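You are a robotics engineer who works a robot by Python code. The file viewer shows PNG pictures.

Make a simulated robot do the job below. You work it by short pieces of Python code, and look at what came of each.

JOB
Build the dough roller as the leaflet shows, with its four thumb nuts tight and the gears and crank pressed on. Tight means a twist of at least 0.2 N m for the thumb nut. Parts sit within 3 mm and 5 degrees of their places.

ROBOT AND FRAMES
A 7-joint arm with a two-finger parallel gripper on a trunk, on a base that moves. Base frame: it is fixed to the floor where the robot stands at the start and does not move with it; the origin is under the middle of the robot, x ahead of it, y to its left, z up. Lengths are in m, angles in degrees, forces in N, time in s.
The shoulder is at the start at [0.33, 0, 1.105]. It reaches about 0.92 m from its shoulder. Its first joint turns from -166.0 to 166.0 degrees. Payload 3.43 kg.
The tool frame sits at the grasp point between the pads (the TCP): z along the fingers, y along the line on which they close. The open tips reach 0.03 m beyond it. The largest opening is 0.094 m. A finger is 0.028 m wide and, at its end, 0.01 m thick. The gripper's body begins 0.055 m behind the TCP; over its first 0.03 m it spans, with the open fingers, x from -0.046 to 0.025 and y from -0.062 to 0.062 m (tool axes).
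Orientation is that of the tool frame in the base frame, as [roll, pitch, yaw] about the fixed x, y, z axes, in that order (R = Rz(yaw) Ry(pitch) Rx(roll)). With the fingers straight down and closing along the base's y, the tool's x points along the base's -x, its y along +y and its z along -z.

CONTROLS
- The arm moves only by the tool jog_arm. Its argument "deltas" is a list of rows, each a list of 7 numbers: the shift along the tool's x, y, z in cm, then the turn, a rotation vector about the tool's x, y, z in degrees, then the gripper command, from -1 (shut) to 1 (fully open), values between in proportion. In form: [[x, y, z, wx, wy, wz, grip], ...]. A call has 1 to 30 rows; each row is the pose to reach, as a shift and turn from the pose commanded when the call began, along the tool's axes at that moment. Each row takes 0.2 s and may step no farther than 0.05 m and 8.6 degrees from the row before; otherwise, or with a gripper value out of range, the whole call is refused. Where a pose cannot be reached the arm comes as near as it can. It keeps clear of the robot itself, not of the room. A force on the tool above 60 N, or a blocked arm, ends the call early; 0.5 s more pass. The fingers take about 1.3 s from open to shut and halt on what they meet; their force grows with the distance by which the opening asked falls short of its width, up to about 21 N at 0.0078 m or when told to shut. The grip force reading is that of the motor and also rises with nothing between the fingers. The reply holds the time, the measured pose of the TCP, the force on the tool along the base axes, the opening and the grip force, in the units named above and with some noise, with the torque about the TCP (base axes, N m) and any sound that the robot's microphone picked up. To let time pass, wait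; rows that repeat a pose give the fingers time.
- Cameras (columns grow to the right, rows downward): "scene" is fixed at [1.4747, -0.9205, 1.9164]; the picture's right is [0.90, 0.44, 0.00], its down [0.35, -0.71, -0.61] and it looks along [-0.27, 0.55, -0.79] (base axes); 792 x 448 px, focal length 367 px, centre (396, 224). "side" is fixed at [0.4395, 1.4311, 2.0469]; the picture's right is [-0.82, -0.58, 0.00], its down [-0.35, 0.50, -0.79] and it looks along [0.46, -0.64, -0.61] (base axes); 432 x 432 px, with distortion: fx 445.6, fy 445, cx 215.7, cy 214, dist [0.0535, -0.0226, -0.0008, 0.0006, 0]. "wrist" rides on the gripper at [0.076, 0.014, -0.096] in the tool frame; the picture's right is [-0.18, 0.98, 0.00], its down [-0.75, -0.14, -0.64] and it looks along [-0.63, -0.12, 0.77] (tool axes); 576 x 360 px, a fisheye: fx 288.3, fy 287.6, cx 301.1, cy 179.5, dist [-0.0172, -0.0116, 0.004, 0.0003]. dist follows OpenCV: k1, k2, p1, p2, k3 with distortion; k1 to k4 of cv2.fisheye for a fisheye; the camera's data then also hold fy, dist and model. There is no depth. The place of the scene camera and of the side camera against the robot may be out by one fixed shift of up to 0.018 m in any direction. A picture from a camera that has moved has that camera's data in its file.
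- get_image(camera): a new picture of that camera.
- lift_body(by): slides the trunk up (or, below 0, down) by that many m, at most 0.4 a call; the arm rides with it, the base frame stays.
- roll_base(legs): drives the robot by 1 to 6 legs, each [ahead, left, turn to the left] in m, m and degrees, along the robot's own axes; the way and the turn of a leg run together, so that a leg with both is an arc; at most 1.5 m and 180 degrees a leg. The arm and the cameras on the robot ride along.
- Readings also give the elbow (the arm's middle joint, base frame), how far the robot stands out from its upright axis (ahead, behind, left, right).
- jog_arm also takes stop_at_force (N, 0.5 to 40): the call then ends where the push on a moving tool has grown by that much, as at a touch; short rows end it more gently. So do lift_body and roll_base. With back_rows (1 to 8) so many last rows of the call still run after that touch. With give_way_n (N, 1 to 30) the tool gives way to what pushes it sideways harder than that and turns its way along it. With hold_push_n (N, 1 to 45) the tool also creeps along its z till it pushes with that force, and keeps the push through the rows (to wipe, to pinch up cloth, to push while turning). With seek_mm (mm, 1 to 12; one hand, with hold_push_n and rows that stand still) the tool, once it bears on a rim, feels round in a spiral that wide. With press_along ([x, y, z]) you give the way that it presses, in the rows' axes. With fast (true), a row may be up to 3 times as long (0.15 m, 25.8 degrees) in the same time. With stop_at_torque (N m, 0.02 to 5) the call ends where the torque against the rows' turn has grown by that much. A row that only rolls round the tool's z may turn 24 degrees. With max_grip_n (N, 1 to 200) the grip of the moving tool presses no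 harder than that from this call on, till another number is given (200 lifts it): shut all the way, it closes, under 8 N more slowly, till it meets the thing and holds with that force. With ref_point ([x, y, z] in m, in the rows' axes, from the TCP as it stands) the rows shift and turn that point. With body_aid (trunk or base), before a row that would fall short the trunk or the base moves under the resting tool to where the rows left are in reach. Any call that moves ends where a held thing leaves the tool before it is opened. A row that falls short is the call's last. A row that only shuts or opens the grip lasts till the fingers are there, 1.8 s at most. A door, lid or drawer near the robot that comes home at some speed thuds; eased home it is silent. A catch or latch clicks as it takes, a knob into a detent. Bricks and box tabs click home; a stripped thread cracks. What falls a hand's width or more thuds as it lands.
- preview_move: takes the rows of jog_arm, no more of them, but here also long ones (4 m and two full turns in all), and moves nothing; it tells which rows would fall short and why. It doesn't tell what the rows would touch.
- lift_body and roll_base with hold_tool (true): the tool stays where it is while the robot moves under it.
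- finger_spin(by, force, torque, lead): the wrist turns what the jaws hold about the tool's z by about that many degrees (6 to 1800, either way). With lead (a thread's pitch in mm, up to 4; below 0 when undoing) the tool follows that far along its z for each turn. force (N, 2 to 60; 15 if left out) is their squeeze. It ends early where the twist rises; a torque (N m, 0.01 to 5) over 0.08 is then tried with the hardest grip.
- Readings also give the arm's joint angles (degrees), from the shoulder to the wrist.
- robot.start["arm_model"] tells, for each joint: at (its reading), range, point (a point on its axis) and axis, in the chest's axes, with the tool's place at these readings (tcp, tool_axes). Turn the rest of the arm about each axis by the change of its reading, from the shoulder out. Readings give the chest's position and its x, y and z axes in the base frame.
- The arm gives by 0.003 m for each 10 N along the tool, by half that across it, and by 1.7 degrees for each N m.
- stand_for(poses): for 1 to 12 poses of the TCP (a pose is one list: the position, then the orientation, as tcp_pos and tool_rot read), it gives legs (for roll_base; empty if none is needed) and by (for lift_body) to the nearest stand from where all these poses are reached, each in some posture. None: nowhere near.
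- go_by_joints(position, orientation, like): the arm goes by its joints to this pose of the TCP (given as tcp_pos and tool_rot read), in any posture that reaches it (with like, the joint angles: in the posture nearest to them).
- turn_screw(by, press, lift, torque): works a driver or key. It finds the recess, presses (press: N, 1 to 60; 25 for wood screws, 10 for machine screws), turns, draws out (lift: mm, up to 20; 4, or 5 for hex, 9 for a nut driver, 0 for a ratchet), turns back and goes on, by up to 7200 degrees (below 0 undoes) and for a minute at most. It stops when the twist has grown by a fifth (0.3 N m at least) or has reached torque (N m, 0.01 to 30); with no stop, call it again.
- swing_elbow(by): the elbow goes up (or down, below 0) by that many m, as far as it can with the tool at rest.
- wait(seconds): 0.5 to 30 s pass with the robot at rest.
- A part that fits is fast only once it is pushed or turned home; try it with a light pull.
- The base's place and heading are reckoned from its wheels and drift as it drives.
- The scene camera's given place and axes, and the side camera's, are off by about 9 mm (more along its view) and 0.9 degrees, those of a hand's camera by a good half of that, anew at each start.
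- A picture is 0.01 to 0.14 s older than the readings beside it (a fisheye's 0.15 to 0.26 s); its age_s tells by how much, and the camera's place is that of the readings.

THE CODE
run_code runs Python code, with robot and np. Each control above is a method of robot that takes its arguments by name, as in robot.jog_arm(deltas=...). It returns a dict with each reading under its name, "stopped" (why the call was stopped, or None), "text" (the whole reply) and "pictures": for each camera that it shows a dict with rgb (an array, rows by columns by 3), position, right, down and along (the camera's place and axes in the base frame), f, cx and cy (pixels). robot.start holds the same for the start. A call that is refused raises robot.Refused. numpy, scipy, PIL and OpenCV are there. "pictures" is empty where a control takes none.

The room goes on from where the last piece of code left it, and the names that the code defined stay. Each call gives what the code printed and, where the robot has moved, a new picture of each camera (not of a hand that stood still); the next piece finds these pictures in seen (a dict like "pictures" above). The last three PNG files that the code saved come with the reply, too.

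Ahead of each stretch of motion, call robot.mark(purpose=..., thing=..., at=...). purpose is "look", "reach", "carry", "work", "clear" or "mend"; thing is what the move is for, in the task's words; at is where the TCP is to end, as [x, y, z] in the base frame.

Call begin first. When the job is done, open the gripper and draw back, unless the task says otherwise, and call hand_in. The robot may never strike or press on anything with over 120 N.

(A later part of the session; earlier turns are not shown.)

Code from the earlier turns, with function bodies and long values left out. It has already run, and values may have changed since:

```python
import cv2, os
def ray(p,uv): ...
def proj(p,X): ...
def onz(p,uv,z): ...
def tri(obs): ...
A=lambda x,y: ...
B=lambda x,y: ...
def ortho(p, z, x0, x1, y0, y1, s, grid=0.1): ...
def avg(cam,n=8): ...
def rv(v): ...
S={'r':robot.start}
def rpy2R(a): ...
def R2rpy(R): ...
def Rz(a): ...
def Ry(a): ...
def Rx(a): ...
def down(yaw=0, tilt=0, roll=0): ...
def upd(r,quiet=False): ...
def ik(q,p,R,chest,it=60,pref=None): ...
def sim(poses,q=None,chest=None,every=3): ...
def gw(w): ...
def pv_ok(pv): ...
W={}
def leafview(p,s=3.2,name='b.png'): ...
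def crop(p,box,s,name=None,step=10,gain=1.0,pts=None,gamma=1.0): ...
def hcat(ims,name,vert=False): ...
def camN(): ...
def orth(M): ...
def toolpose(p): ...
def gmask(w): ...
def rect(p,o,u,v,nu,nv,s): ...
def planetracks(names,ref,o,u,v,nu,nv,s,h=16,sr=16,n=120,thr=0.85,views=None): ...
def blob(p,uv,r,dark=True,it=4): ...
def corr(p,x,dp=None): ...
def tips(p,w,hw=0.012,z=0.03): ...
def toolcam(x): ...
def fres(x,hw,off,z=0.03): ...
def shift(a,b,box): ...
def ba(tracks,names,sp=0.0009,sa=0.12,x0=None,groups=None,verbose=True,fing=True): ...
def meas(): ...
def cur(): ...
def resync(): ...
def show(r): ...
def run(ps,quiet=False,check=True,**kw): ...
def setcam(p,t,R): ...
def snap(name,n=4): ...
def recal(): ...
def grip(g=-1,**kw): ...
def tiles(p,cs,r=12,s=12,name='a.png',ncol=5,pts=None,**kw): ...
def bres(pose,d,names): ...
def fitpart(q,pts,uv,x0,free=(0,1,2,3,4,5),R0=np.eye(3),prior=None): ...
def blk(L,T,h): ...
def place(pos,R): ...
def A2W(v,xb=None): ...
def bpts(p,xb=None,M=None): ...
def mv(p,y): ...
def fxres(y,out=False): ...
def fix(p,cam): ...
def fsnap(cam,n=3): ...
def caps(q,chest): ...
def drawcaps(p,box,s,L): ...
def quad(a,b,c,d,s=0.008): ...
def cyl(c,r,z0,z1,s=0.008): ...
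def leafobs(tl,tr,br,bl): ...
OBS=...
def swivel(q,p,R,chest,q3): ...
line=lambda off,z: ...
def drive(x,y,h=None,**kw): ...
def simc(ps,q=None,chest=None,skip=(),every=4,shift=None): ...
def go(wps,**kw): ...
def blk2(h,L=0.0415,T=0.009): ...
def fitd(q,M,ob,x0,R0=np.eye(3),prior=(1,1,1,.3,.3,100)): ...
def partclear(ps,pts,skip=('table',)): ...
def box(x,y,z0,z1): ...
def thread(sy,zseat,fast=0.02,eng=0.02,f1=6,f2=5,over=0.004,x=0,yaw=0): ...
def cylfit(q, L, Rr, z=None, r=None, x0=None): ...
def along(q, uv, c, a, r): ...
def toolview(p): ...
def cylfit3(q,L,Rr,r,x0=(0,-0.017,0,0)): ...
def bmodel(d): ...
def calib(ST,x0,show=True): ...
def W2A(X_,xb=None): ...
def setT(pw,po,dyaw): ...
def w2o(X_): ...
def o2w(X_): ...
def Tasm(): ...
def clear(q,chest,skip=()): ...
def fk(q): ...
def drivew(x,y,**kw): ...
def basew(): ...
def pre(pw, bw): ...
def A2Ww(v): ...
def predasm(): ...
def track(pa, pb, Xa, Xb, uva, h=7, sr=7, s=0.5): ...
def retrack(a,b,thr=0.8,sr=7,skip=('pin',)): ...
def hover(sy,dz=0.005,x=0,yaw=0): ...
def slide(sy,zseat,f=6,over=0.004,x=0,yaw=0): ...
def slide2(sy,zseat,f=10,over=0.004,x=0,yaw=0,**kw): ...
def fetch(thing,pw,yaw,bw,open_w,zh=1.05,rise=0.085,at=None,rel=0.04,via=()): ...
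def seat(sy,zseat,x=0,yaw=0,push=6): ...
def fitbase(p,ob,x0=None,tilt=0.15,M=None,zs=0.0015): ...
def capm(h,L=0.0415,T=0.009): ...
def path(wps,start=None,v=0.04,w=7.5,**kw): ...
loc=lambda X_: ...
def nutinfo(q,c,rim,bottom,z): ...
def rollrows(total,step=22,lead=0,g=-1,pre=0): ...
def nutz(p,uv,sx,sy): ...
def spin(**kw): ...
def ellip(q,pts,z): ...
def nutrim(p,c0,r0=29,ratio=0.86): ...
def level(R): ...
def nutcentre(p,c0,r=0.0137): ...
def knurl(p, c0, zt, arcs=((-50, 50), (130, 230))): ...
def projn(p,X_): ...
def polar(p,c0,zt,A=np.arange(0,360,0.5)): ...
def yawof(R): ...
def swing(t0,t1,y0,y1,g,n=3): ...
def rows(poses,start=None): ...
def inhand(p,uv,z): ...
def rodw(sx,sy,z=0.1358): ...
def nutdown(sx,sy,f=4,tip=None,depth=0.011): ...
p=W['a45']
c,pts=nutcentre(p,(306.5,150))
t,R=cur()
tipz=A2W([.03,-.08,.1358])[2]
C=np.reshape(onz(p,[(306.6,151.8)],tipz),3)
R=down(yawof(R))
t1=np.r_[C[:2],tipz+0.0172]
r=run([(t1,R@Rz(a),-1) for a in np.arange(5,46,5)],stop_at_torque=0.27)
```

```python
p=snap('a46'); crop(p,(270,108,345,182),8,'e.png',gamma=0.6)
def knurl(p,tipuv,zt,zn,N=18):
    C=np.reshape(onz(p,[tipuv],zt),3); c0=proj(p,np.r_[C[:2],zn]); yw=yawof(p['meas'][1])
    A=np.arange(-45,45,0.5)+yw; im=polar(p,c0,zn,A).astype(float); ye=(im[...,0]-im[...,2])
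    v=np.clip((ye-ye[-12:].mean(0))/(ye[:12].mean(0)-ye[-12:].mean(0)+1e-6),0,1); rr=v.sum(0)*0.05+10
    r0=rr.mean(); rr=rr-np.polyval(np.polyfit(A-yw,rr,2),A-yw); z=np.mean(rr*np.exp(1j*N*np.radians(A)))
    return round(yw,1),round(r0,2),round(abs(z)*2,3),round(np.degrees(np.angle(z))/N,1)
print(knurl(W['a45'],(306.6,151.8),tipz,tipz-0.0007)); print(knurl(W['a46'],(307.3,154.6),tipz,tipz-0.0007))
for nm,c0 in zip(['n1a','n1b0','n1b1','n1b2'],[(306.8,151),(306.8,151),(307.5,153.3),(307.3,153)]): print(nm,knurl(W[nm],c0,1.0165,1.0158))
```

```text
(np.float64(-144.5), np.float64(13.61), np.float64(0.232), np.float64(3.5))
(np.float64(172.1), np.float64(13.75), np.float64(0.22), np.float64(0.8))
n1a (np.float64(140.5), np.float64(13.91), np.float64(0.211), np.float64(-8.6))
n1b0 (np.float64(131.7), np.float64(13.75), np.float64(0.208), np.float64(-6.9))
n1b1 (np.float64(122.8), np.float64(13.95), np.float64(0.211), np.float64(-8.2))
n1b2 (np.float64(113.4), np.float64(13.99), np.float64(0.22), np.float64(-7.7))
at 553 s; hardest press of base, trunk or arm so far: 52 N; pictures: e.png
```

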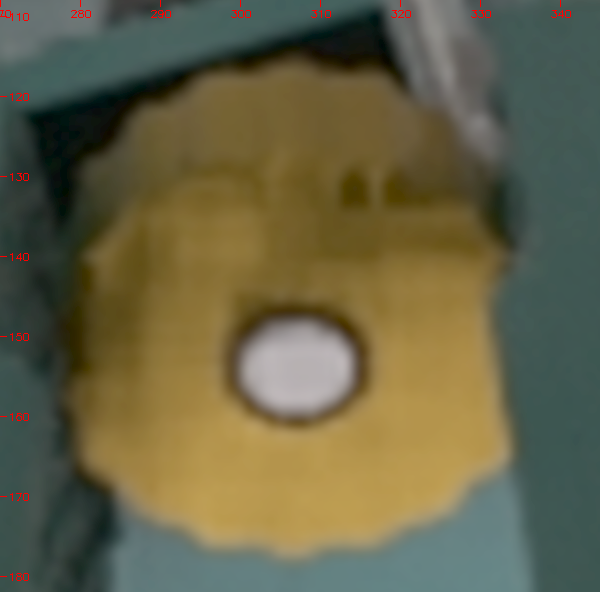

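```python
t,R=cur(); R=down(yawof(R)); t1=np.r_[C[:2],tipz+0.0172]
r=run([(t1,R@Rz(a),-1) for a in np.arange(3,31,3)],stop_at_torque=0.38)
p=snap('a47'); crop(p,(270,108,345,182),8,'f.png',gamma=0.6)
def tipuv(p,uv=(307,153.5)): return tuple(blob(p,uv,6.5,dark=False))
for k in('a45','a46','a47'):
    g=W[k]['rgb'].astype(float); m=(g[...,2]>0.62*g[...,0])&(g[...,2]>60); yy,xx=np.mgrid[:360,:576]; m&=np.hypot(xx-307,yy-153)<10; uv=(xx[m].mean(),yy[m].mean())
    print(k,np.round(uv,1),knurl(W[k],uv,tipz,tipz-0.0007))
```

```text
t=556.6 tcp [ 1.1028 -0.5024  1.0331] rot [180.0, 0.0, -37.6] F [-0.9, -1.8, 1.2] T [-0.01, -0.05, 0.07] w 0.0261 gf 20.8 | stop: None
   >> hardest press of base, trunk or arm so far: 52 N
   >> stops so far: 2
   meas-cmd mm [-1.  -0.9  0.2] deg [-0.01 -0.    0.39]
a45 [306.6 153. ] (np.float64(-144.5), np.float64(13.0), np.float64(0.235), np.float64(4.0))
a46 [307.3 154. ] (np.float64(172.1), np.float64(14.03), np.float64(0.212), np.float64(0.6))
code124:6: RuntimeWarning: Mean of empty slice.
  g=W[k]['rgb'].astype(float); m=(g[...,2]>0.62*g[...,0])&(g[...,2]>60); yy,xx=np.mgrid[:360,:576]; m&=np.hypot(xx-307,yy-153)<10; uv=(xx[m].mean(),yy[m].mean())
numpy/_core/_methods.py:144: RuntimeWarning: invalid value encountered in scalar divide
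  ret = ret.dtype.type(ret / rcount)
a47 [nan nan] (np.float64(142.5), np.float64(10.0), np.float64(0.0), np.float64(2.3))
at 557 s; hardest press of base, trunk or arm so far: 52 N; pictures: scene, wrist, side, f.png
```

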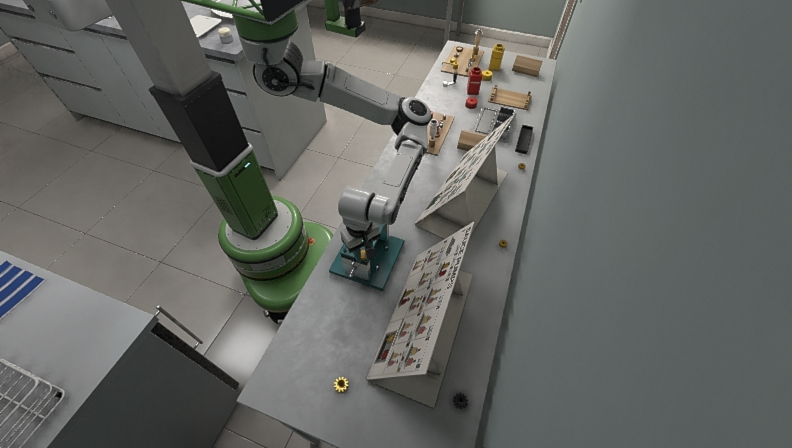

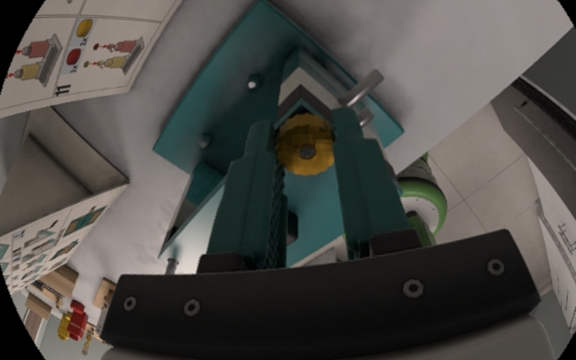

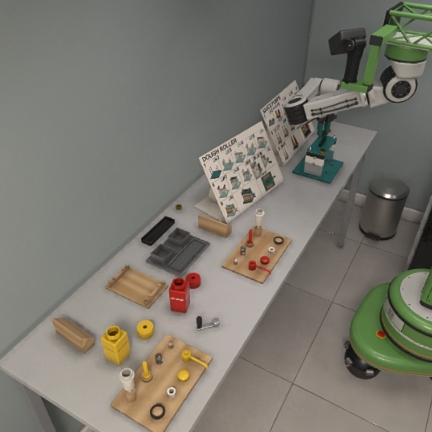

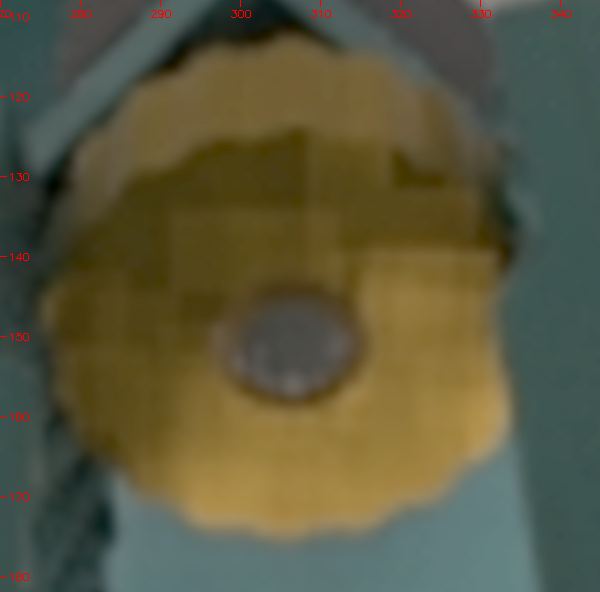

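```python
print(knurl(W['a47'],(306.5,151.3),tipz,tipz-0.0007), knurl(W['a46'],(307,154.0),tipz,tipz-0.0007), knurl(W['a45'],(306.6,151.8),tipz,tipz-0.0007))
ims=[]
for nm,c0 in zip(['a45','a46','a47'],[(306.6,151.3),(307,153.4),(306.5,150.7)]):
    p=W[nm]; im=polar(p,c0,tipz-0.0007); im=np.clip((im/255.)**0.6*255,0,255).astype(np.uint8); im=cv2.resize(im,None,fx=2,fy=1.2); ims.append(im)
hcat(ims,'g.png',vert=True)
```

```text
(np.float64(142.5), np.float64(14.08), np.float64(0.224), np.float64(9.5)) (np.float64(172.1), np.float64(14.07), np.float64(0.21), np.float64(1.1)) (np.float64(-144.5), np.float64(13.61), np.float64(0.232), np.float64(3.5))
at 557 s; hardest press of base, trunk or arm so far: 52 N; pictures: g.png
```

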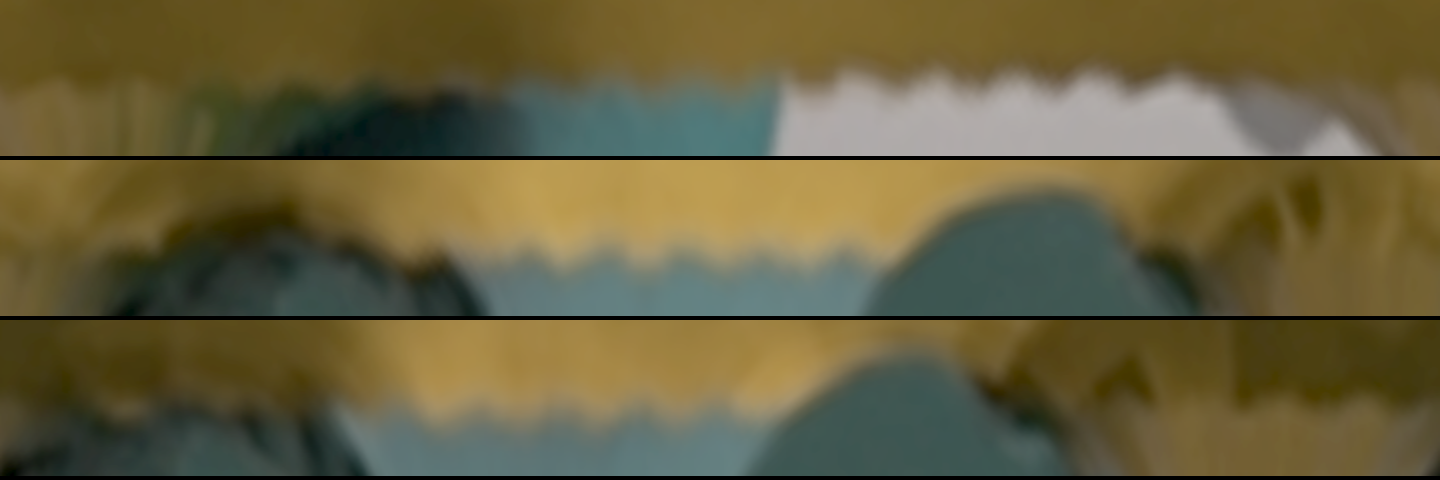

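```python
def tipc(p,uv=(306.8,152)):
    g=cv2.GaussianBlur(p['rgb'].astype(np.float32),(0,0),0.6); f=g[...,2]/(g[...,0]+1); yy,xx=np.mgrid[:360,:576]; uv=np.array(uv,float)
    for i in range(3):
        d=np.hypot(xx-uv[0],(yy-uv[1])/0.86); m=(d<11)&(f>0.72); uv=np.array([xx[m].mean(),yy[m].mean()])
    return uv
def kn(name):
    p=W[name]; uv=tipc(p); o=knurl(p,uv,tipz,tipz-0.0007); print(name,uv.round(1),[float(x) for x in o]); return o
t,R=cur(); R=down(yawof(R))
r=run([(t1,R@Rz(a),-1) for a in (4,8)])
snap('a48'); kn('a47'); kn('a48')
hcat([crop(W[k],(270,108,345,182),8,gamma=0.6) for k in('a47','a48')],'h.png')
```

```text
t=557.3 tcp [ 1.1053 -0.5015  1.0334] rot [179.7, -0.1, -45.2] F [-0.1, -3.6, -0.1] T [-0.07, -0.03, 0.14] w 0.0256 gf 21.2 | stop: None
   >> hardest press of base, trunk or arm so far: 52 N
   >> stops so far: 2
   meas-cmd mm [ 0.8 -0.9  0.6] deg [-0.3   0.12  0.69]
a47 [306.5 151.7] [142.5, 13.87, 0.23, 9.6]
a48 [307.3 153.5] [134.8, 14.14, 0.191, 8.4]
at 557 s; hardest press of base, trunk or arm so far: 52 N; pictures: scene, wrist, side, h.png
```

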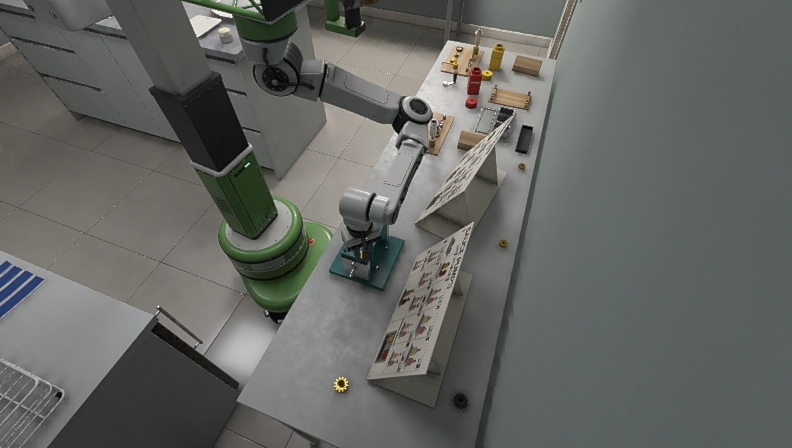

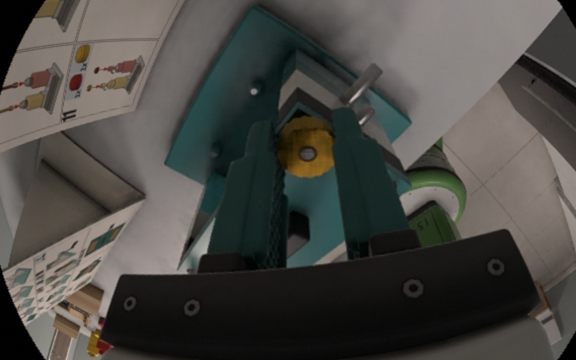

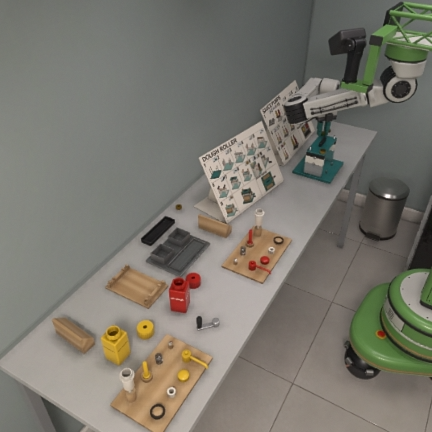

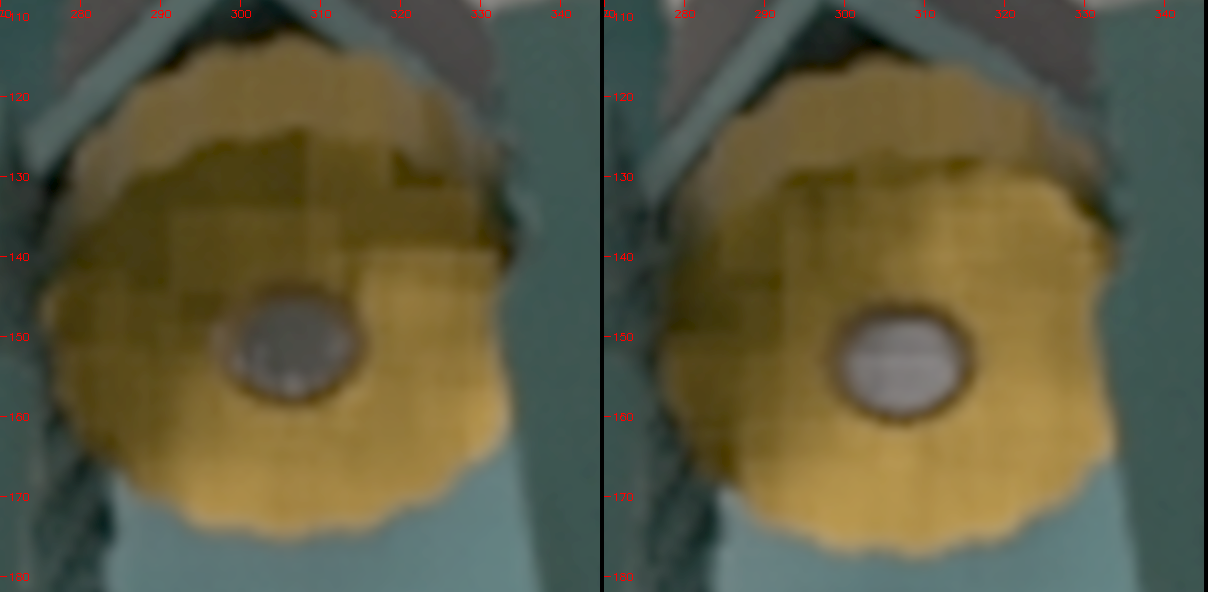

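```python
for i in range(7):
    t,R=cur(); R=down(yawof(R))
    r=run([(t1,R@Rz(5),-1)],quiet=True); print(r['time'],r['tool_rot'],r['torque'],r['gripper_width'],r['grasp_force'],r['contact_force'])
    snap('a49_%d'%i,n=2); kn('a49_%d'%i)
    if r['torque'][2]>=0.24: break
print(r['text'])
```

```text
557.9 [-180.0, -0.1, -50.2] [0.01, -0.06, 0.21] 0.0256 20.9 [-1.2, -4.1, 0.4]
a49_0 [306.6 152.4] [129.8, 14.18, 0.194, 9.1]
558.5 [-179.9, 0.1, -55.0] [-0.05, -0.02, 0.3] 0.0256 20.8 [-0.8, -2.8, 1.4]
a49_1 [306.7 152.3] [125.1, 14.14, 0.231, 4.8]
time: 558.5
tcp_pos: [1.1049, -0.501, 1.0333]
tool_rot: [-179.9, 0.1, -55.0]
contact_force: [-0.8, -2.8, 1.4]
torque: [-0.05, -0.02, 0.3]
gripper_width: 0.0256
grasp_force: 20.8
joint angles: [-28.2, 70.2, 100.5, 109.8, -67.8, -87.4, 145.0]
elbow: [1.1341, -0.1747, 1.2664]
joints allow a turn about the tool's z of: [30.0, -330.0]
trunk travel left (down, up): [-0.595, 0.015]
robot x, y, heading: [0.4687, -0.2395, -6.0]
stands out: [0.766, 0.45, 0.333, 0.34]
chest position: [0.7983, -0.2698, 1.3995]
chest axes: [[0.9944, -0.1057, -0.0002], [0.1057, 0.9944, 0.0001], [0.0002, -0.0001, 1.0]]
hardest press of base, trunk or arm so far: 52 N
stops so far: 2
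at 558 s; hardest press of base, trunk or arm so far: 52 N; pictures: scene, wrist, side
```

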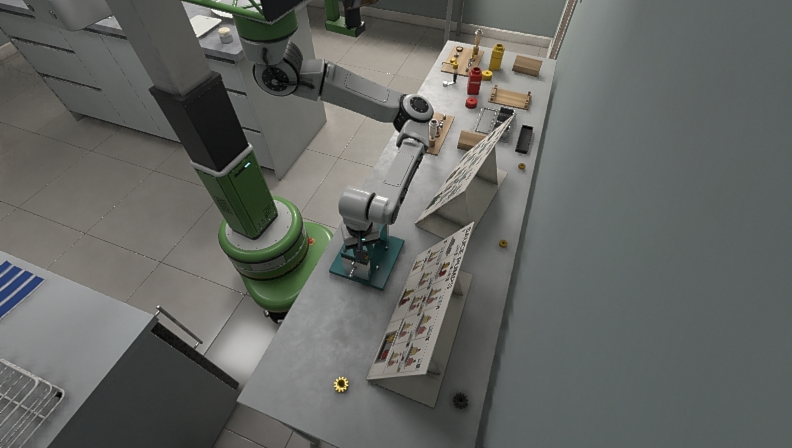

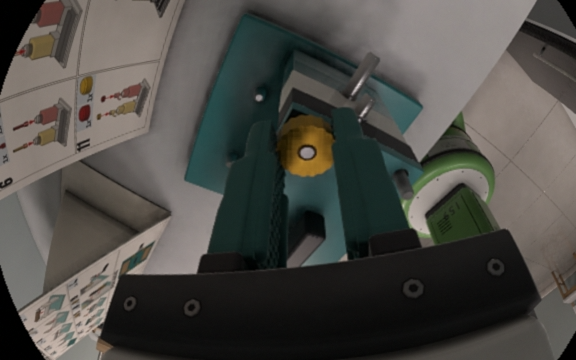

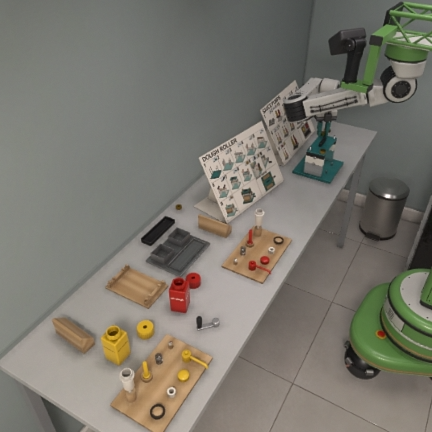

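```python
print({k:(len(v),np.round(v.min(0),3),np.round(v.max(0),3)) for k,v in OBS.items()})
sc=fsnap('scene'); sd=fsnap('side')
crop(sc,(410,100,560,270),6,'i.png',gamma=0.8,step=20); crop(sd,(150,110,300,250),6,'j.png',gamma=0.8,step=20)
```

```text
{'dough': (3690, array([ 1.193, -0.184,  0.872]), array([1.403, 0.246, 1.129])), 'sauce': (3690, array([ 1.254, -0.707,  0.869]), array([ 1.464, -0.279,  1.129])), 'wall': (12036, array([ 1.434, -0.849,  0.8  ]), array([1.633, 1.242, 1.6  ])), 'red': (483, array([1.081, 0.659, 0.87 ]), array([1.153, 0.731, 0.985])), 'yel': (483, array([1.115, 0.915, 0.87 ]), array([1.187, 0.987, 0.985])), 'pump': (284, array([1.069, 0.216, 0.87 ]), array([1.109, 0.256, 0.995])), 'pump2': (284, array([1.01, 1.  , 0.87]), array([1.05 , 1.04 , 0.995])), 'table': (9063, array([ 0.82 , -0.9  ,  0.866]), array([1.62 , 1.17 , 0.866])), 'rods': (336, array([ 1.071, -0.449,  0.88 ]), array([ 1.15 , -0.278,  1.017]))}
at 558 s; hardest press of base, trunk or arm so far: 52 N; pictures: i.png, j.png
```

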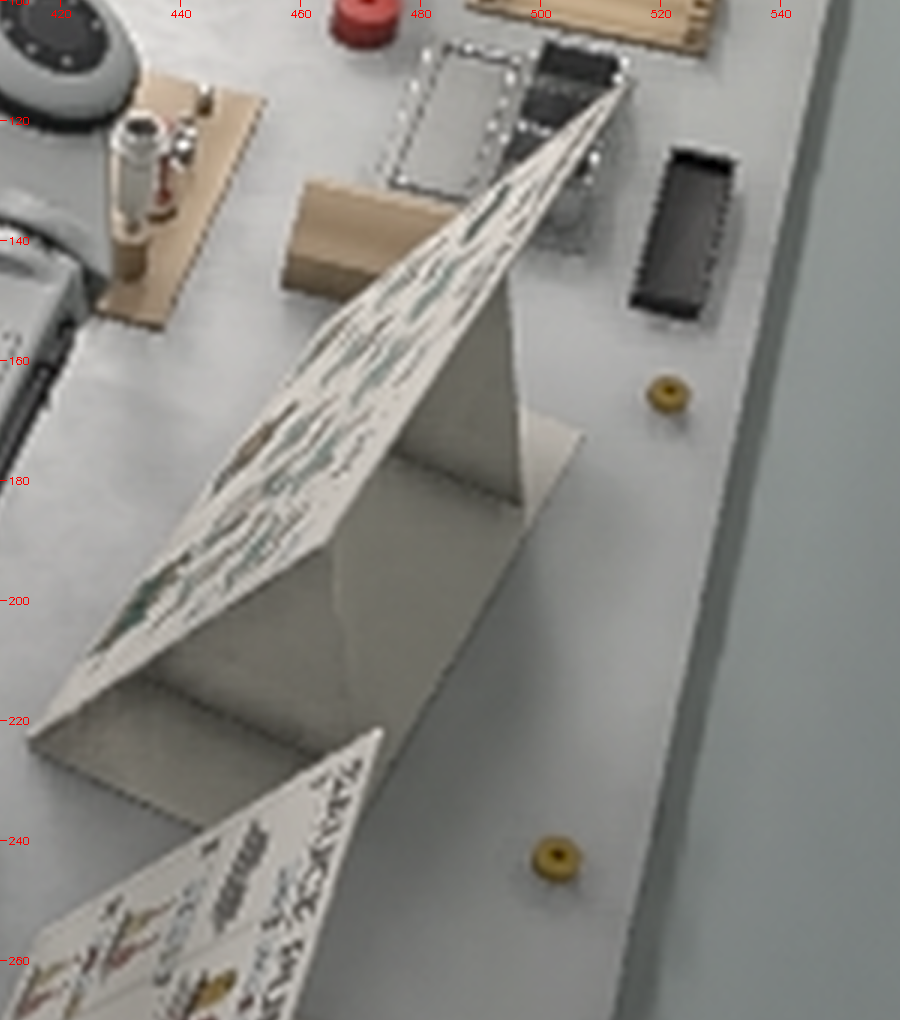

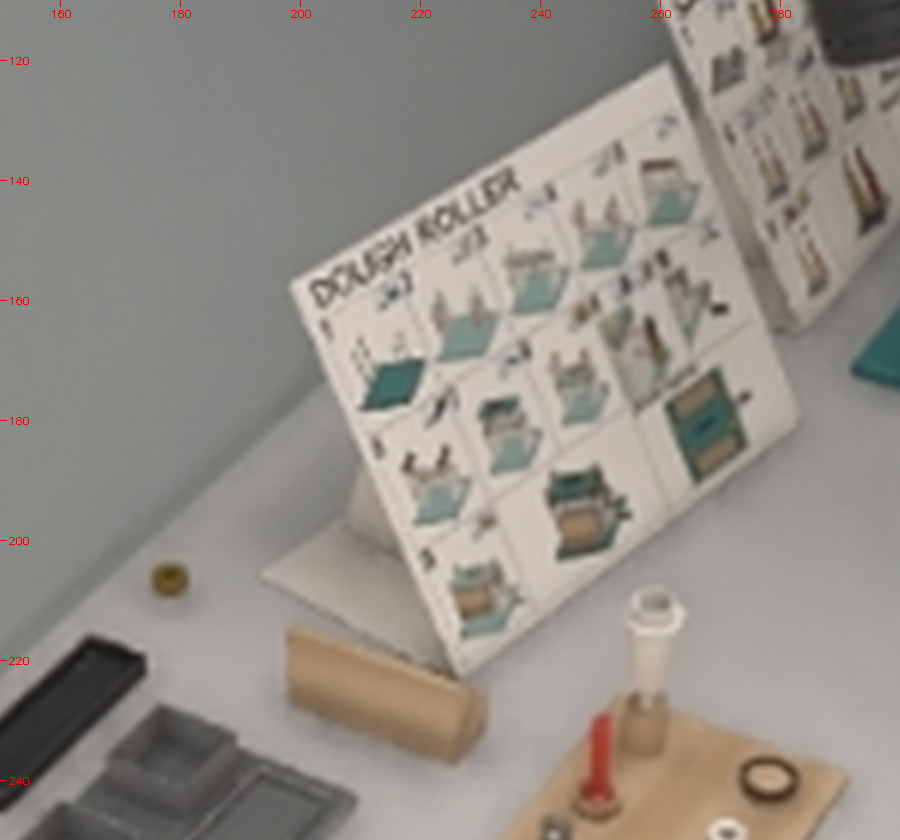

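```python
def chestat(bw,dz=0): 
    return np.array(S['r']['chest position'])+np.r_[(w2o(np.r_[bw,0])-np.r_[S['r']['robot x, y, heading'][:2],0])[:2],dz]
def simend(ps,q=None,chest=None,**kw): return simc(ps,q=q,chest=chest,**kw)
t,R=cur(); y0=yawof(R); T_=S['T'][2]; print(y0,T_,basew())
ta=t+[0,0,0.04]
for bw in ((0.54,0.1),(0.55,0.04)):
    mid=[1.16,0.32,1.06]
    ps1=path([(ta,down(y0+12),None)]+swing(ta,pre(mid,bw),y0+12,360+T_,gw(0.045)),v=0.045,w=8.4,blend=0.02); print(bw,len(ps1))
    q=simc(ps1,every=8)
    st=(w2o(mid),down(T_),gw(0.045))
    ps2=path([(w2o([1.40,0.31,1.0]),down(T_),None),(w2o([1.45,0.285,0.97]),down(T_),None),(w2o([1.4617,0.2769,0.8965]),down(T_),None)],start=st,v=0.04,blend=0.02)
    q=simc(ps2,q=q,chest=chestat(bw),every=2,skip=('table',)); print(clear(q,chestat(bw),skip=('table',)))
```

```text
124.09304440135207 -5.388502890882161 [ 0.4889 -0.2376  0.    ]
(0.54, 0.1) 32
0 [ 1.104 -0.502  1.047] [-28.  72. 100. 110. -70. -88. 141.] e0.000 [ 1.14 -0.17  1.28] (0.083, 'body', 'rods')
8 [ 1.105 -0.4    1.07 ] [-46.  75. 101. 121. -71. -88.  88.] e0.000 [ 1.1  -0.07  1.3 ] (0.046, 'upper', 'bracket')
16 [ 1.106 -0.284  1.066] [-68.  76. 104. 126. -70. -87.  45.] e0.000 [1.   0.03 1.3 ] (0.026, 'upper', 'bracket')
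24 [ 1.106 -0.167  1.063] [-87.  77. 104. 122. -71. -86.   8.] e0.000 [0.89 0.08 1.3 ] (0.021, 'upper', 'bracket')
31 [ 1.107 -0.079  1.06 ] [-97.  77. 102. 115. -73. -85. -21.] e0.000 [0.83 0.09 1.31] (0.031, 'upper', 'bracket')
worst (0.02, 'upper', 'bracket')
0 [1.21  0.25  1.055] [-94.  76. 102. 112. -73. -84. -21.] e0.000 [0.93 0.42 1.3 ] (0.027, 'upper', 'bracket')
2 [1.287 0.239 1.035] [-82.  74. 100.  98. -73. -83. -19.] e0.000 [1.   0.4  1.29] (0.025, 'upper', 'bracket')
4 [1.364 0.229 1.016] [-70.  73.  97.  81. -74. -81. -14.] e0.000 [1.07 0.36 1.28] (0.019, 'body', 'dough')
6 [1.438 0.213 0.993] [-57.  71.  93.  61. -75. -78.  -7.] e0.000 [1.13 0.31 1.28] (0.034, 'flange', 'dough')
8 [1.479 0.187 0.94 ] [-44.  67.  90.  41. -74. -73.   0.] e0.000 [1.17 0.24 1.25] (0.016, 'box', 'wall')
10 [1.485 0.181 0.897] [-37.  63.  87.  28. -75. -68.   7.] e0.000 [1.18 0.2  1.23] (0.009, 'box', 'wall')
worst (0.009, 'box', 'wall')
[(0.009, 'box', 'wall'), (0.016, 'wrist', 'wall'), (0.021, 'flange', 'wall')]
(0.55, 0.04) 32
0 [ 1.104 -0.502  1.047] [-28.  72. 100. 110. -70. -88. 141.] e0.000 [ 1.14 -0.17  1.28] (0.083, 'body', 'rods')
8 [ 1.104 -0.386  1.07 ] [-48.  75. 102. 122. -71. -88.  90.] e0.000 [ 1.09 -0.06  1.3 ] (0.041, 'upper', 'bracket')
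16 [ 1.103 -0.253  1.066] [-73.  77. 105. 126. -71. -86.  50.] e0.000 [0.97 0.05 1.31] (0.021, 'upper', 'bracket')
24 [ 1.103 -0.12   1.063] [-94.  78. 104. 120. -72. -84.  17.] e0.000 [0.85 0.09 1.31] (0.024, 'upper', 'bracket')
31 [ 1.102 -0.018  1.06 ] [-102.   77.  101.  109.  -74.  -84.   -9.] e0.000 [0.79 0.09 1.31] (0.037, 'upper', 'bracket')
worst (0.017, 'upper', 'bracket')
0 [1.21  0.25  1.055] [-99.  77. 101. 106. -74. -83. -10.] e0.000 [0.9  0.36 1.31] (0.032, 'upper', 'bracket')
2 [1.287 0.239 1.035] [-87.  75.  99.  92. -74. -82.  -9.] e0.000 [0.98 0.35 1.3 ] (0.024, 'upper', 'bracket')
4 [1.364 0.229 1.016] [-74.  73.  96.  76. -75. -80.  -5.] e0.000 [1.05 0.31 1.29] (0.019, 'body', 'dough')
6 [1.438 0.213 0.993] [-60.  71.  93.  56. -76. -78.   2.] e0.000 [1.12 0.26 1.28] (0.034, 'flange', 'dough')
8 [1.479 0.187 0.94 ] [-47.  67.  89.  35. -76. -72.   9.] e0.000 [1.17 0.2  1.26] (0.016, 'box', 'wall')
10 [1.485 0.181 0.897] [-39.  64.  85.  19. -76. -67.  17.] e0.000 [1.19 0.15 1.24] (0.009, 'box', 'wall')
worst (0.009, 'box', 'wall')
[(0.009, 'box', 'wall'), (0.014, 'wrist', 'wall'), (0.021, 'flange', 'wall')]
at 558 s; hardest press of base, trunk or arm so far: 52 N; pictures: none, as the robot has not moved
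```

```python
t,R=cur(); y0=yawof(R); T_=S['T'][2]; bw=(0.565,0.1); pw=[1.4617,0.2769,0.8965]; mid=[1.19,0.33,1.06]
robot.mark(purpose='clear',thing='thumb nut',at=list(t+[0,0,0.04]))
grip(gw(0.04),quiet=True)
robot.mark(purpose='reach',thing='thumb nut',at=list(w2o(pw)))
ta=t+[0,0,0.04]
ps1=path([(ta,down(y0+12),None)]+swing(ta,pre(mid,bw),y0+12,345+T_,gw(0.045)),v=0.045,w=8.4,blend=0.02); print(len(ps1))
r=run(ps1)
if r['stopped']: raise RuntimeError(r['stopped'])
drivew(*bw)
print(S['r']['joint angles'])
ps2=path([(w2o([1.33,0.335,1.03]),down(T_-3),None),(w2o([1.425,0.305,0.99]),down(T_),None)],v=0.04,blend=0.03)
simc(ps2,every=2,skip=('table',))
p=snap('a50'); crop(p,(0,0,576,360),2,'k.png',step=50,pts=[proj(p,w2o(x)) for x in([1.4617,0.2769,0.875],[1.38,0.234,1.129],[1.089,0.236,0.995])])
```

```text
30
t=565.7 tcp [ 1.1091 -0.07    1.0605] rot [180.0, 0.1, 159.9] F [1.1, -0.2, 0.5] T [-0.03, 0.03, 0.03] w 0.0449 gf 0.1 | stop: None
   >> hardest press of base, trunk or arm so far: 52 N
   >> stops so far: 2
   meas-cmd mm [-3.1 -0.1  0.6] deg [-0.   -0.07  0.22]
t=568.3 tcp [1.2216 0.2511 1.0614] rot [-180.0, 0.1, 159.3] F [-0.5, -0.1, 0.0] T [-0.01, -0.01, 0.04] w 0.0449 gf 0.0 | stop: None
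   >> hardest press of base, trunk or arm so far: 52 N
   >> stops so far: 2
[-100.9, 64.1, 93.1, 114.4, -65.0, -97.7, 1.6]
0 [1.242 0.251 1.057] [-97.  65.  93. 111. -65. -96.  -0.] e0.000 [0.94 0.39 1.24] (0.055, 'upper', 'bracket')
2 [1.315 0.251 1.04 ] [-85.  65.  90.  96. -65. -93.  -4.] e0.000 [1.01 0.38 1.25] (0.047, 'upper', 'bracket')
4 [1.384 0.241 1.019] [-74.  65.  87.  81. -65. -89.  -6.] e0.000 [1.07 0.35 1.25] (0.03, 'body', 'dough')
6 [1.44  0.218 0.995] [-62.  65.  85.  67. -65. -85.  -6.] e0.000 [1.13 0.31 1.25] (0.039, 'flange', 'dough')
7 [1.452 0.213 0.99 ] [-60.  65.  85.  64. -65. -84.  -5.] e0.000 [1.14 0.3  1.25] (0.038, 'wrist', 'wall')
worst (0.028, 'body', 'dough')
at 568 s; hardest press of base, trunk or arm so far: 52 N; pictures: scene, wrist, side, k.png
```

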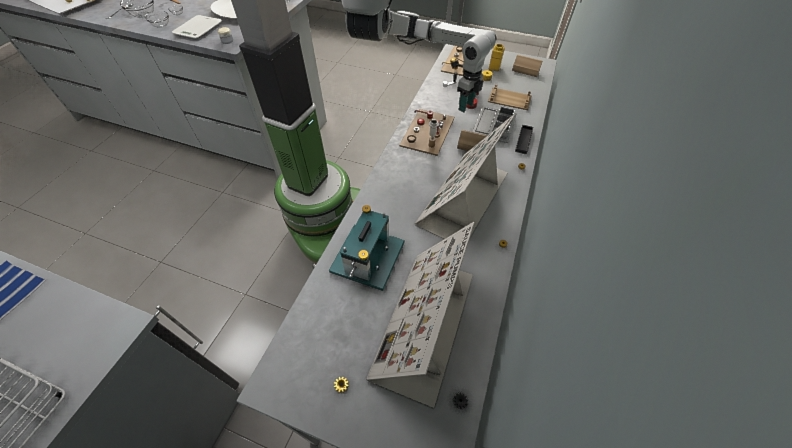

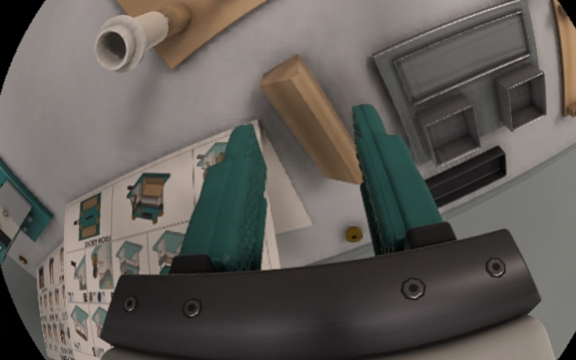

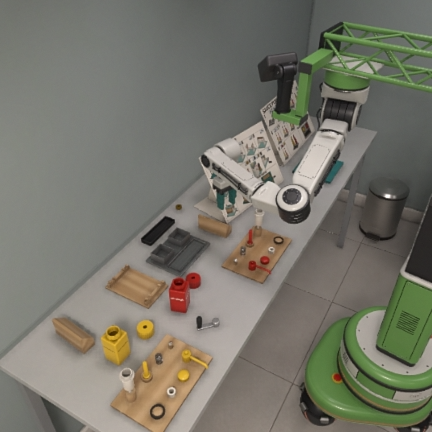

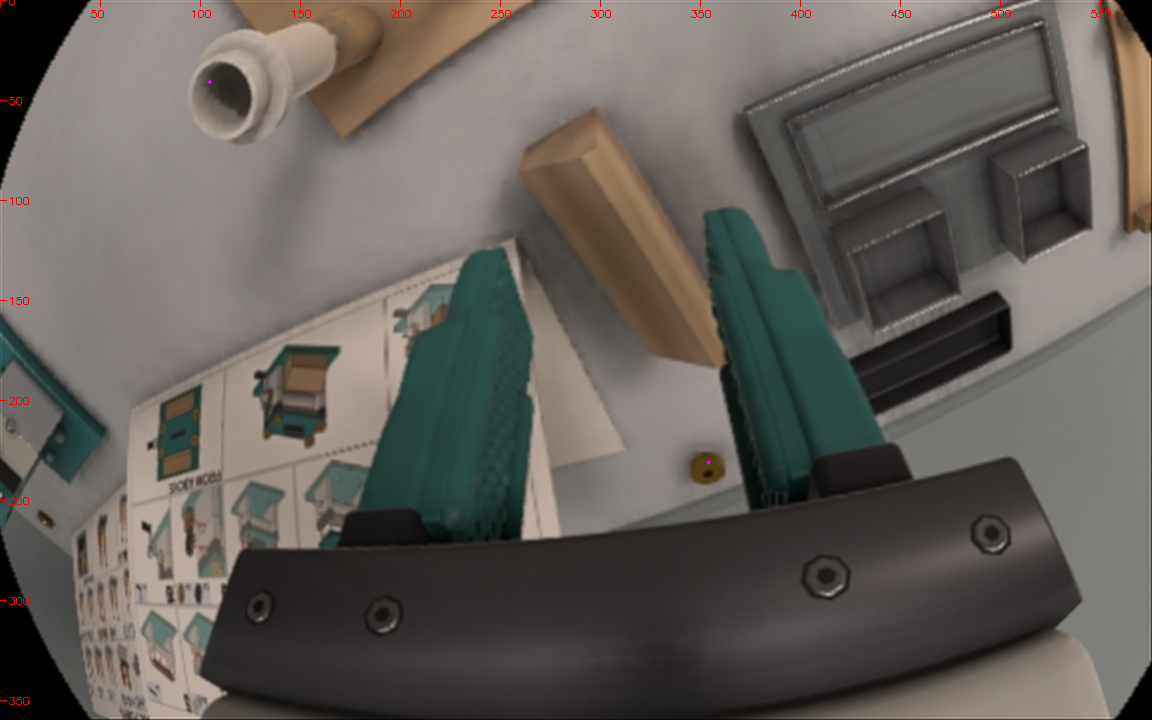

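```python
print(o2w(onz(W['a50'],[(353.5,236.3)],0.876)))
ps2+= [ps2[-1]]
r=run(ps2)
if r['stopped']: raise RuntimeError(r['stopped'])
p=snap('a51'); crop(p,(0,0,576,360),2,'k.png',step=50,pts=[proj(p,w2o(x)) for x in([1.4617,0.2769,0.875],[1.38,0.234,1.129])])
```

```text
[1.4726 0.2722 0.876 ]
t=570.6 tcp [1.4501 0.2128 0.9882] rot [179.9, 0.1, 174.6] F [0.8, 0.9, 0.8] T [-0.04, -0.07, -0.01] w 0.0449 gf 0.0 | stop: None
   >> hardest press of base, trunk or arm so far: 52 N
   >> stops so far: 2
   meas-cmd mm [-1.6  0.5 -1.6] deg [-0.   -0.08 -0.01]
at 571 s; hardest press of base, trunk or arm so far: 52 N; pictures: scene, wrist, side, k.png
```

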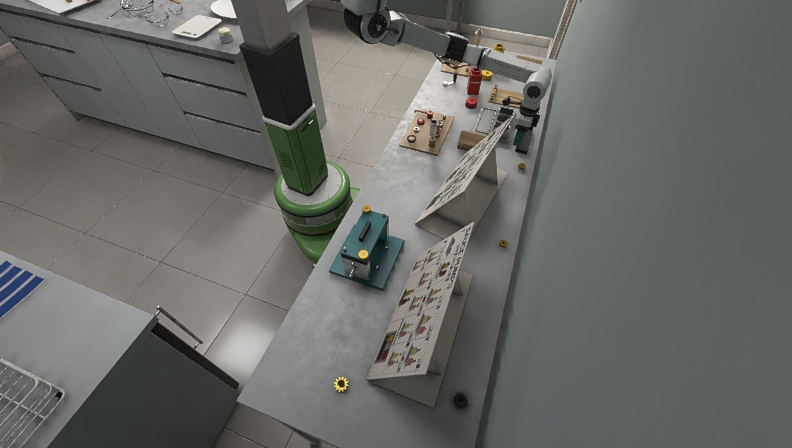

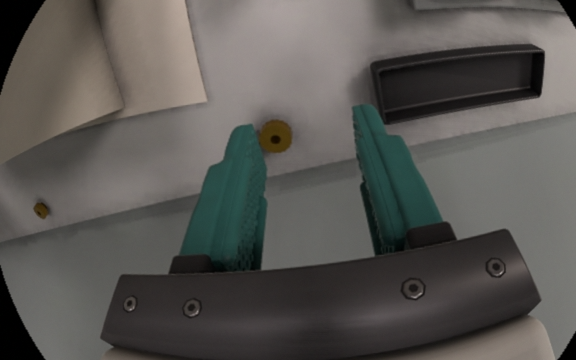

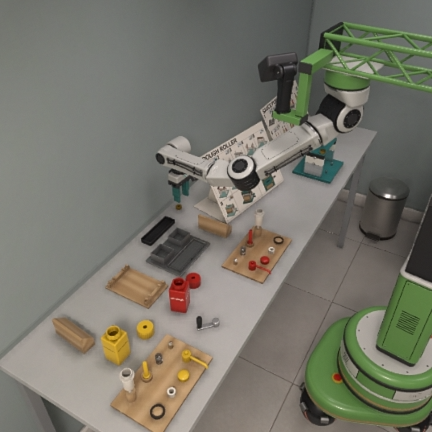

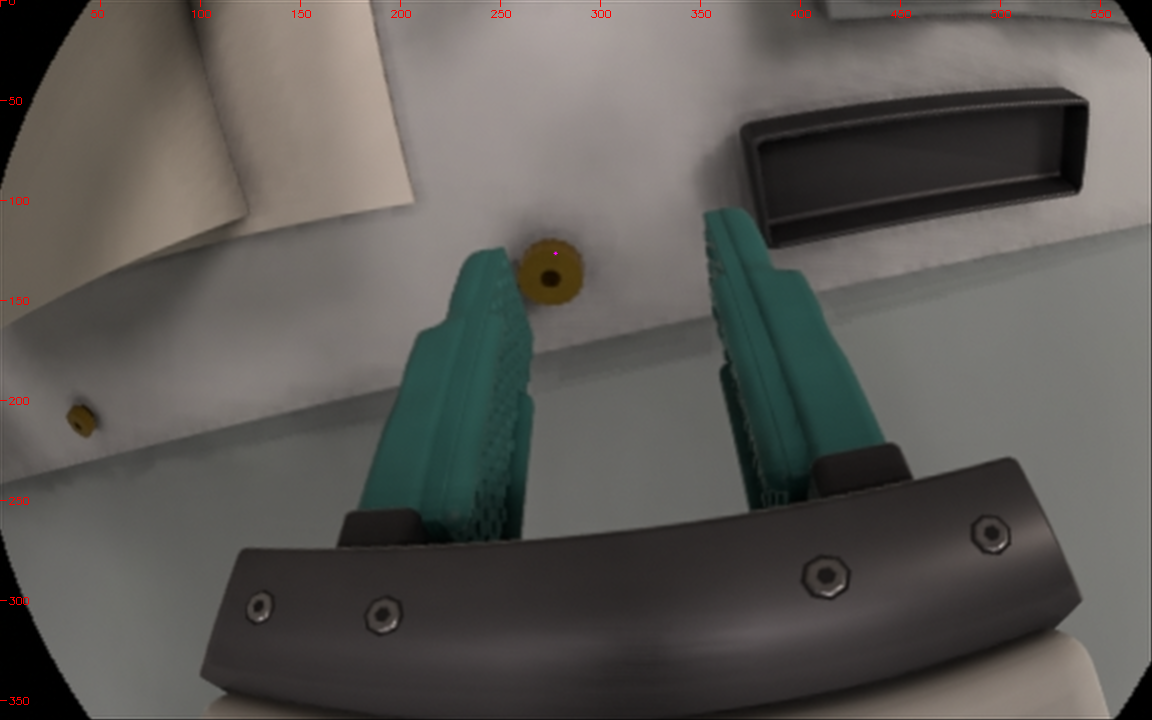

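```python
p=W['a51']
hcat([crop(p,(253,113,299,159),12,gamma=0.7,step=5),crop(p,(255,140,365,200),9,gamma=1.2,gain=1.5)],'l.png')
c=np.reshape(onz(p,[(275.4,138.8)],0.876),3); print(c,o2w(c))
E=onz(p,[(0,242),(100,213),(270,176),(350,159),(450,138),(575,111)],0.863); print(E)
d=E[-1]-E[0]; d/=np.linalg.norm(d); n=np.array([d[1],-d[0],0]); print('edge normal deg',np.degrees(np.arctan2(n[1],n[0])),(E-c)@n)
print('nut4',o2w(onz(p,[(39.5,212.5)],0.876)))
print(tri([(W['a50'],(353.5,236.3)),(p,(275.4,138.8))]))
```

```text
[1.4956 0.1761 0.876 ] [1.4723 0.2726 0.876 ]
[[ 1.5342 -0.6358  0.863 ]
 [ 1.5336 -0.0954  0.863 ]
 [ 1.5417  0.1535  0.863 ]
 [ 1.5437  0.2319  0.863 ]
 [ 1.5455  0.3337  0.863 ]
 [ 1.5456  0.527   0.863 ]]
edge normal deg -0.5619263478687169 [0.0465 0.0407 0.0464 0.0475 0.0484 0.0465]
nut4 [ 1.5061 -0.1266  0.876 ]
(array([1.4953, 0.1761, 0.8765]), [array([ 0.1, -0. ]), array([-0.2,  0. ])])
at 571 s; hardest press of base, trunk or arm so far: 52 N; pictures: l.png
```

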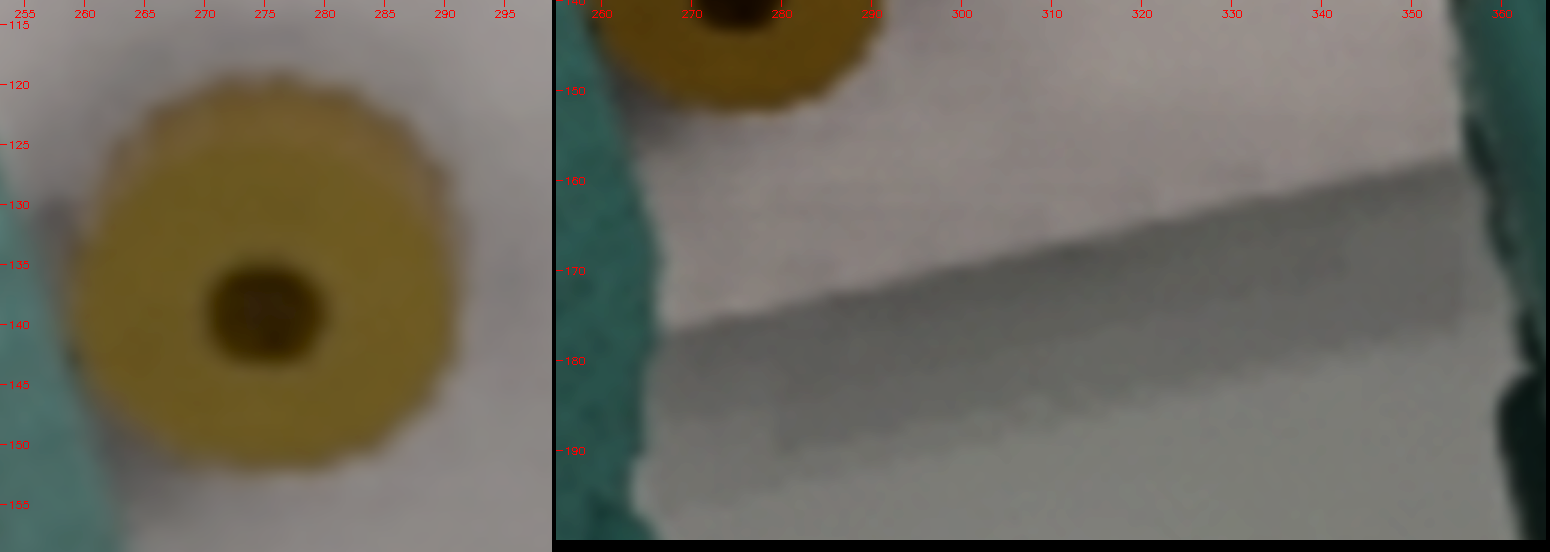

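```python
print((onz(p,[(300,186.5),(340,178)],0.863)-c)@n)
c=np.reshape(onz(p,[(275.0,139.0)],0.8765),3)
Told=S['T']; setT([1.4617,0.2769,0.876],c,-5.9)
tg=np.r_[c[0]-0.0005,c[1],0.8968]; R=down(-0.7)
psa=path([(tg+[-0.014,0.004,0.04],R,gw(0.04))],v=0.025); psb=path([(tg+[-0.003,0,0.015],R,None),(tg,R,None)],start=psa[-1],v=0.005,blend=0.008)
simc(psa+psb,every=3,skip=('table',)); print(robot.preview_move(deltas=rows(psa+psb))['text'][:200])
```

```text
[0.0676 0.0678]
0 [1.456 0.208 0.982] [-59.  61.  79.  63. -60. -86.  -4.] e0.000 [1.14 0.29 1.23] (0.038, 'flange', 'dough')
3 [1.478 0.183 0.942] [-52.  60.  78.  52. -59. -80.  -6.] e0.000 [1.16 0.25 1.22] (0.026, 'box', 'wall')
6 [1.484 0.179 0.93 ] [-49.  59.  78.  49. -59. -79.  -5.] e0.000 [1.17 0.24 1.22] (0.021, 'box', 'wall')
9 [1.49  0.177 0.916] [-47.  59.  77.  44. -59. -76.  -3.] e0.000 [1.18 0.23 1.22] (0.014, 'box', 'wall')
12 [1.494 0.176 0.902] [-44.  59.  76.  39. -59. -74.  -1.] e0.000 [1.18 0.22 1.22] (0.01, 'box', 'wall')
14 [1.495 0.176 0.897] [-43.  58.  75.  38. -59. -73.  -0.] e0.000 [1.19 0.21 1.21] (0.009, 'box', 'wall')
worst (0.009, 'box', 'wall')
every row is in reach
at 571 s; hardest press of base, trunk or arm so far: 52 N; pictures: scene, wrist, side
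```

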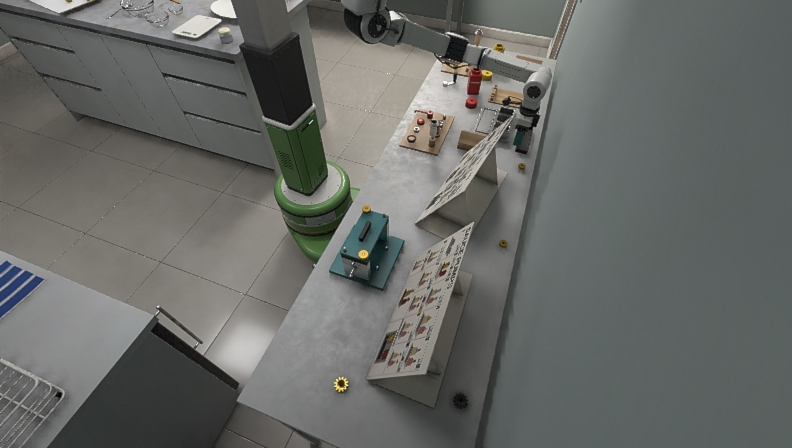

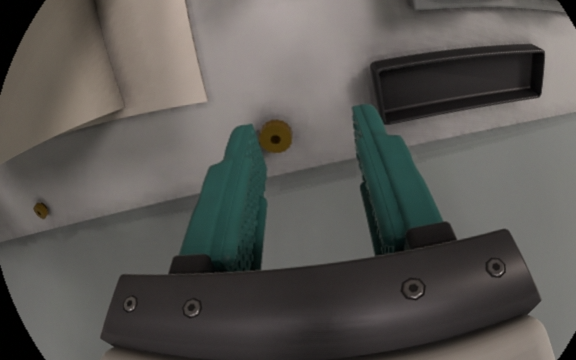

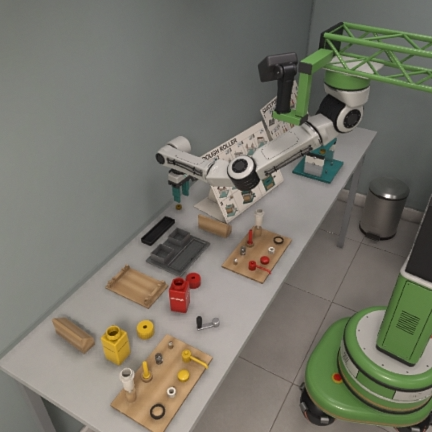

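```python
r=run(psa,quiet=True); assert not r['stopped']
r=run(psb,stop_at_force=6)
if not r['stopped']:
    grip(-1); p=snap('n3h'); crop(p,(265,100,350,185),8,'m.png',gamma=0.6)
    c,pts=nutcentre(p,(306.5,149)); t,R=cur(); print(R.T@(c-t))
```

```text
t=574.7 tcp [1.4931 0.1756 0.8955] rot [-179.9, -0.2, 179.2] F [-0.7, 0.4, 1.3] T [-0.03, 0.03, 0.02] w 0.0396 gf 0.0 | stop: None
   >> hardest press of base, trunk or arm so far: 52 N
   >> stops so far: 2
   meas-cmd mm [-1.5 -1.  -1.2] deg [-0.11  0.17 -0.13]
t=575.6 tcp [1.4953 0.1757 0.8961] rot [-179.9, -0.2, 179.2] F [0.2, 0.0, -0.4] T [-0.04, 0.01, 0.0] w 0.0262 gf 21.2 | stop: None
   >> mean force: [0.03, -0.06, 0.05]
   >> hardest press of base, trunk or arm so far: 52 N
   >> stops so far: 2
   meas-cmd mm [ 0.2 -0.9 -0.8] deg [-0.12  0.17 -0.08]
[-0.0006 -0.0006  0.0217]
at 576 s; hardest press of base, trunk or arm so far: 52 N; pictures: scene, wrist, side, m.png
```

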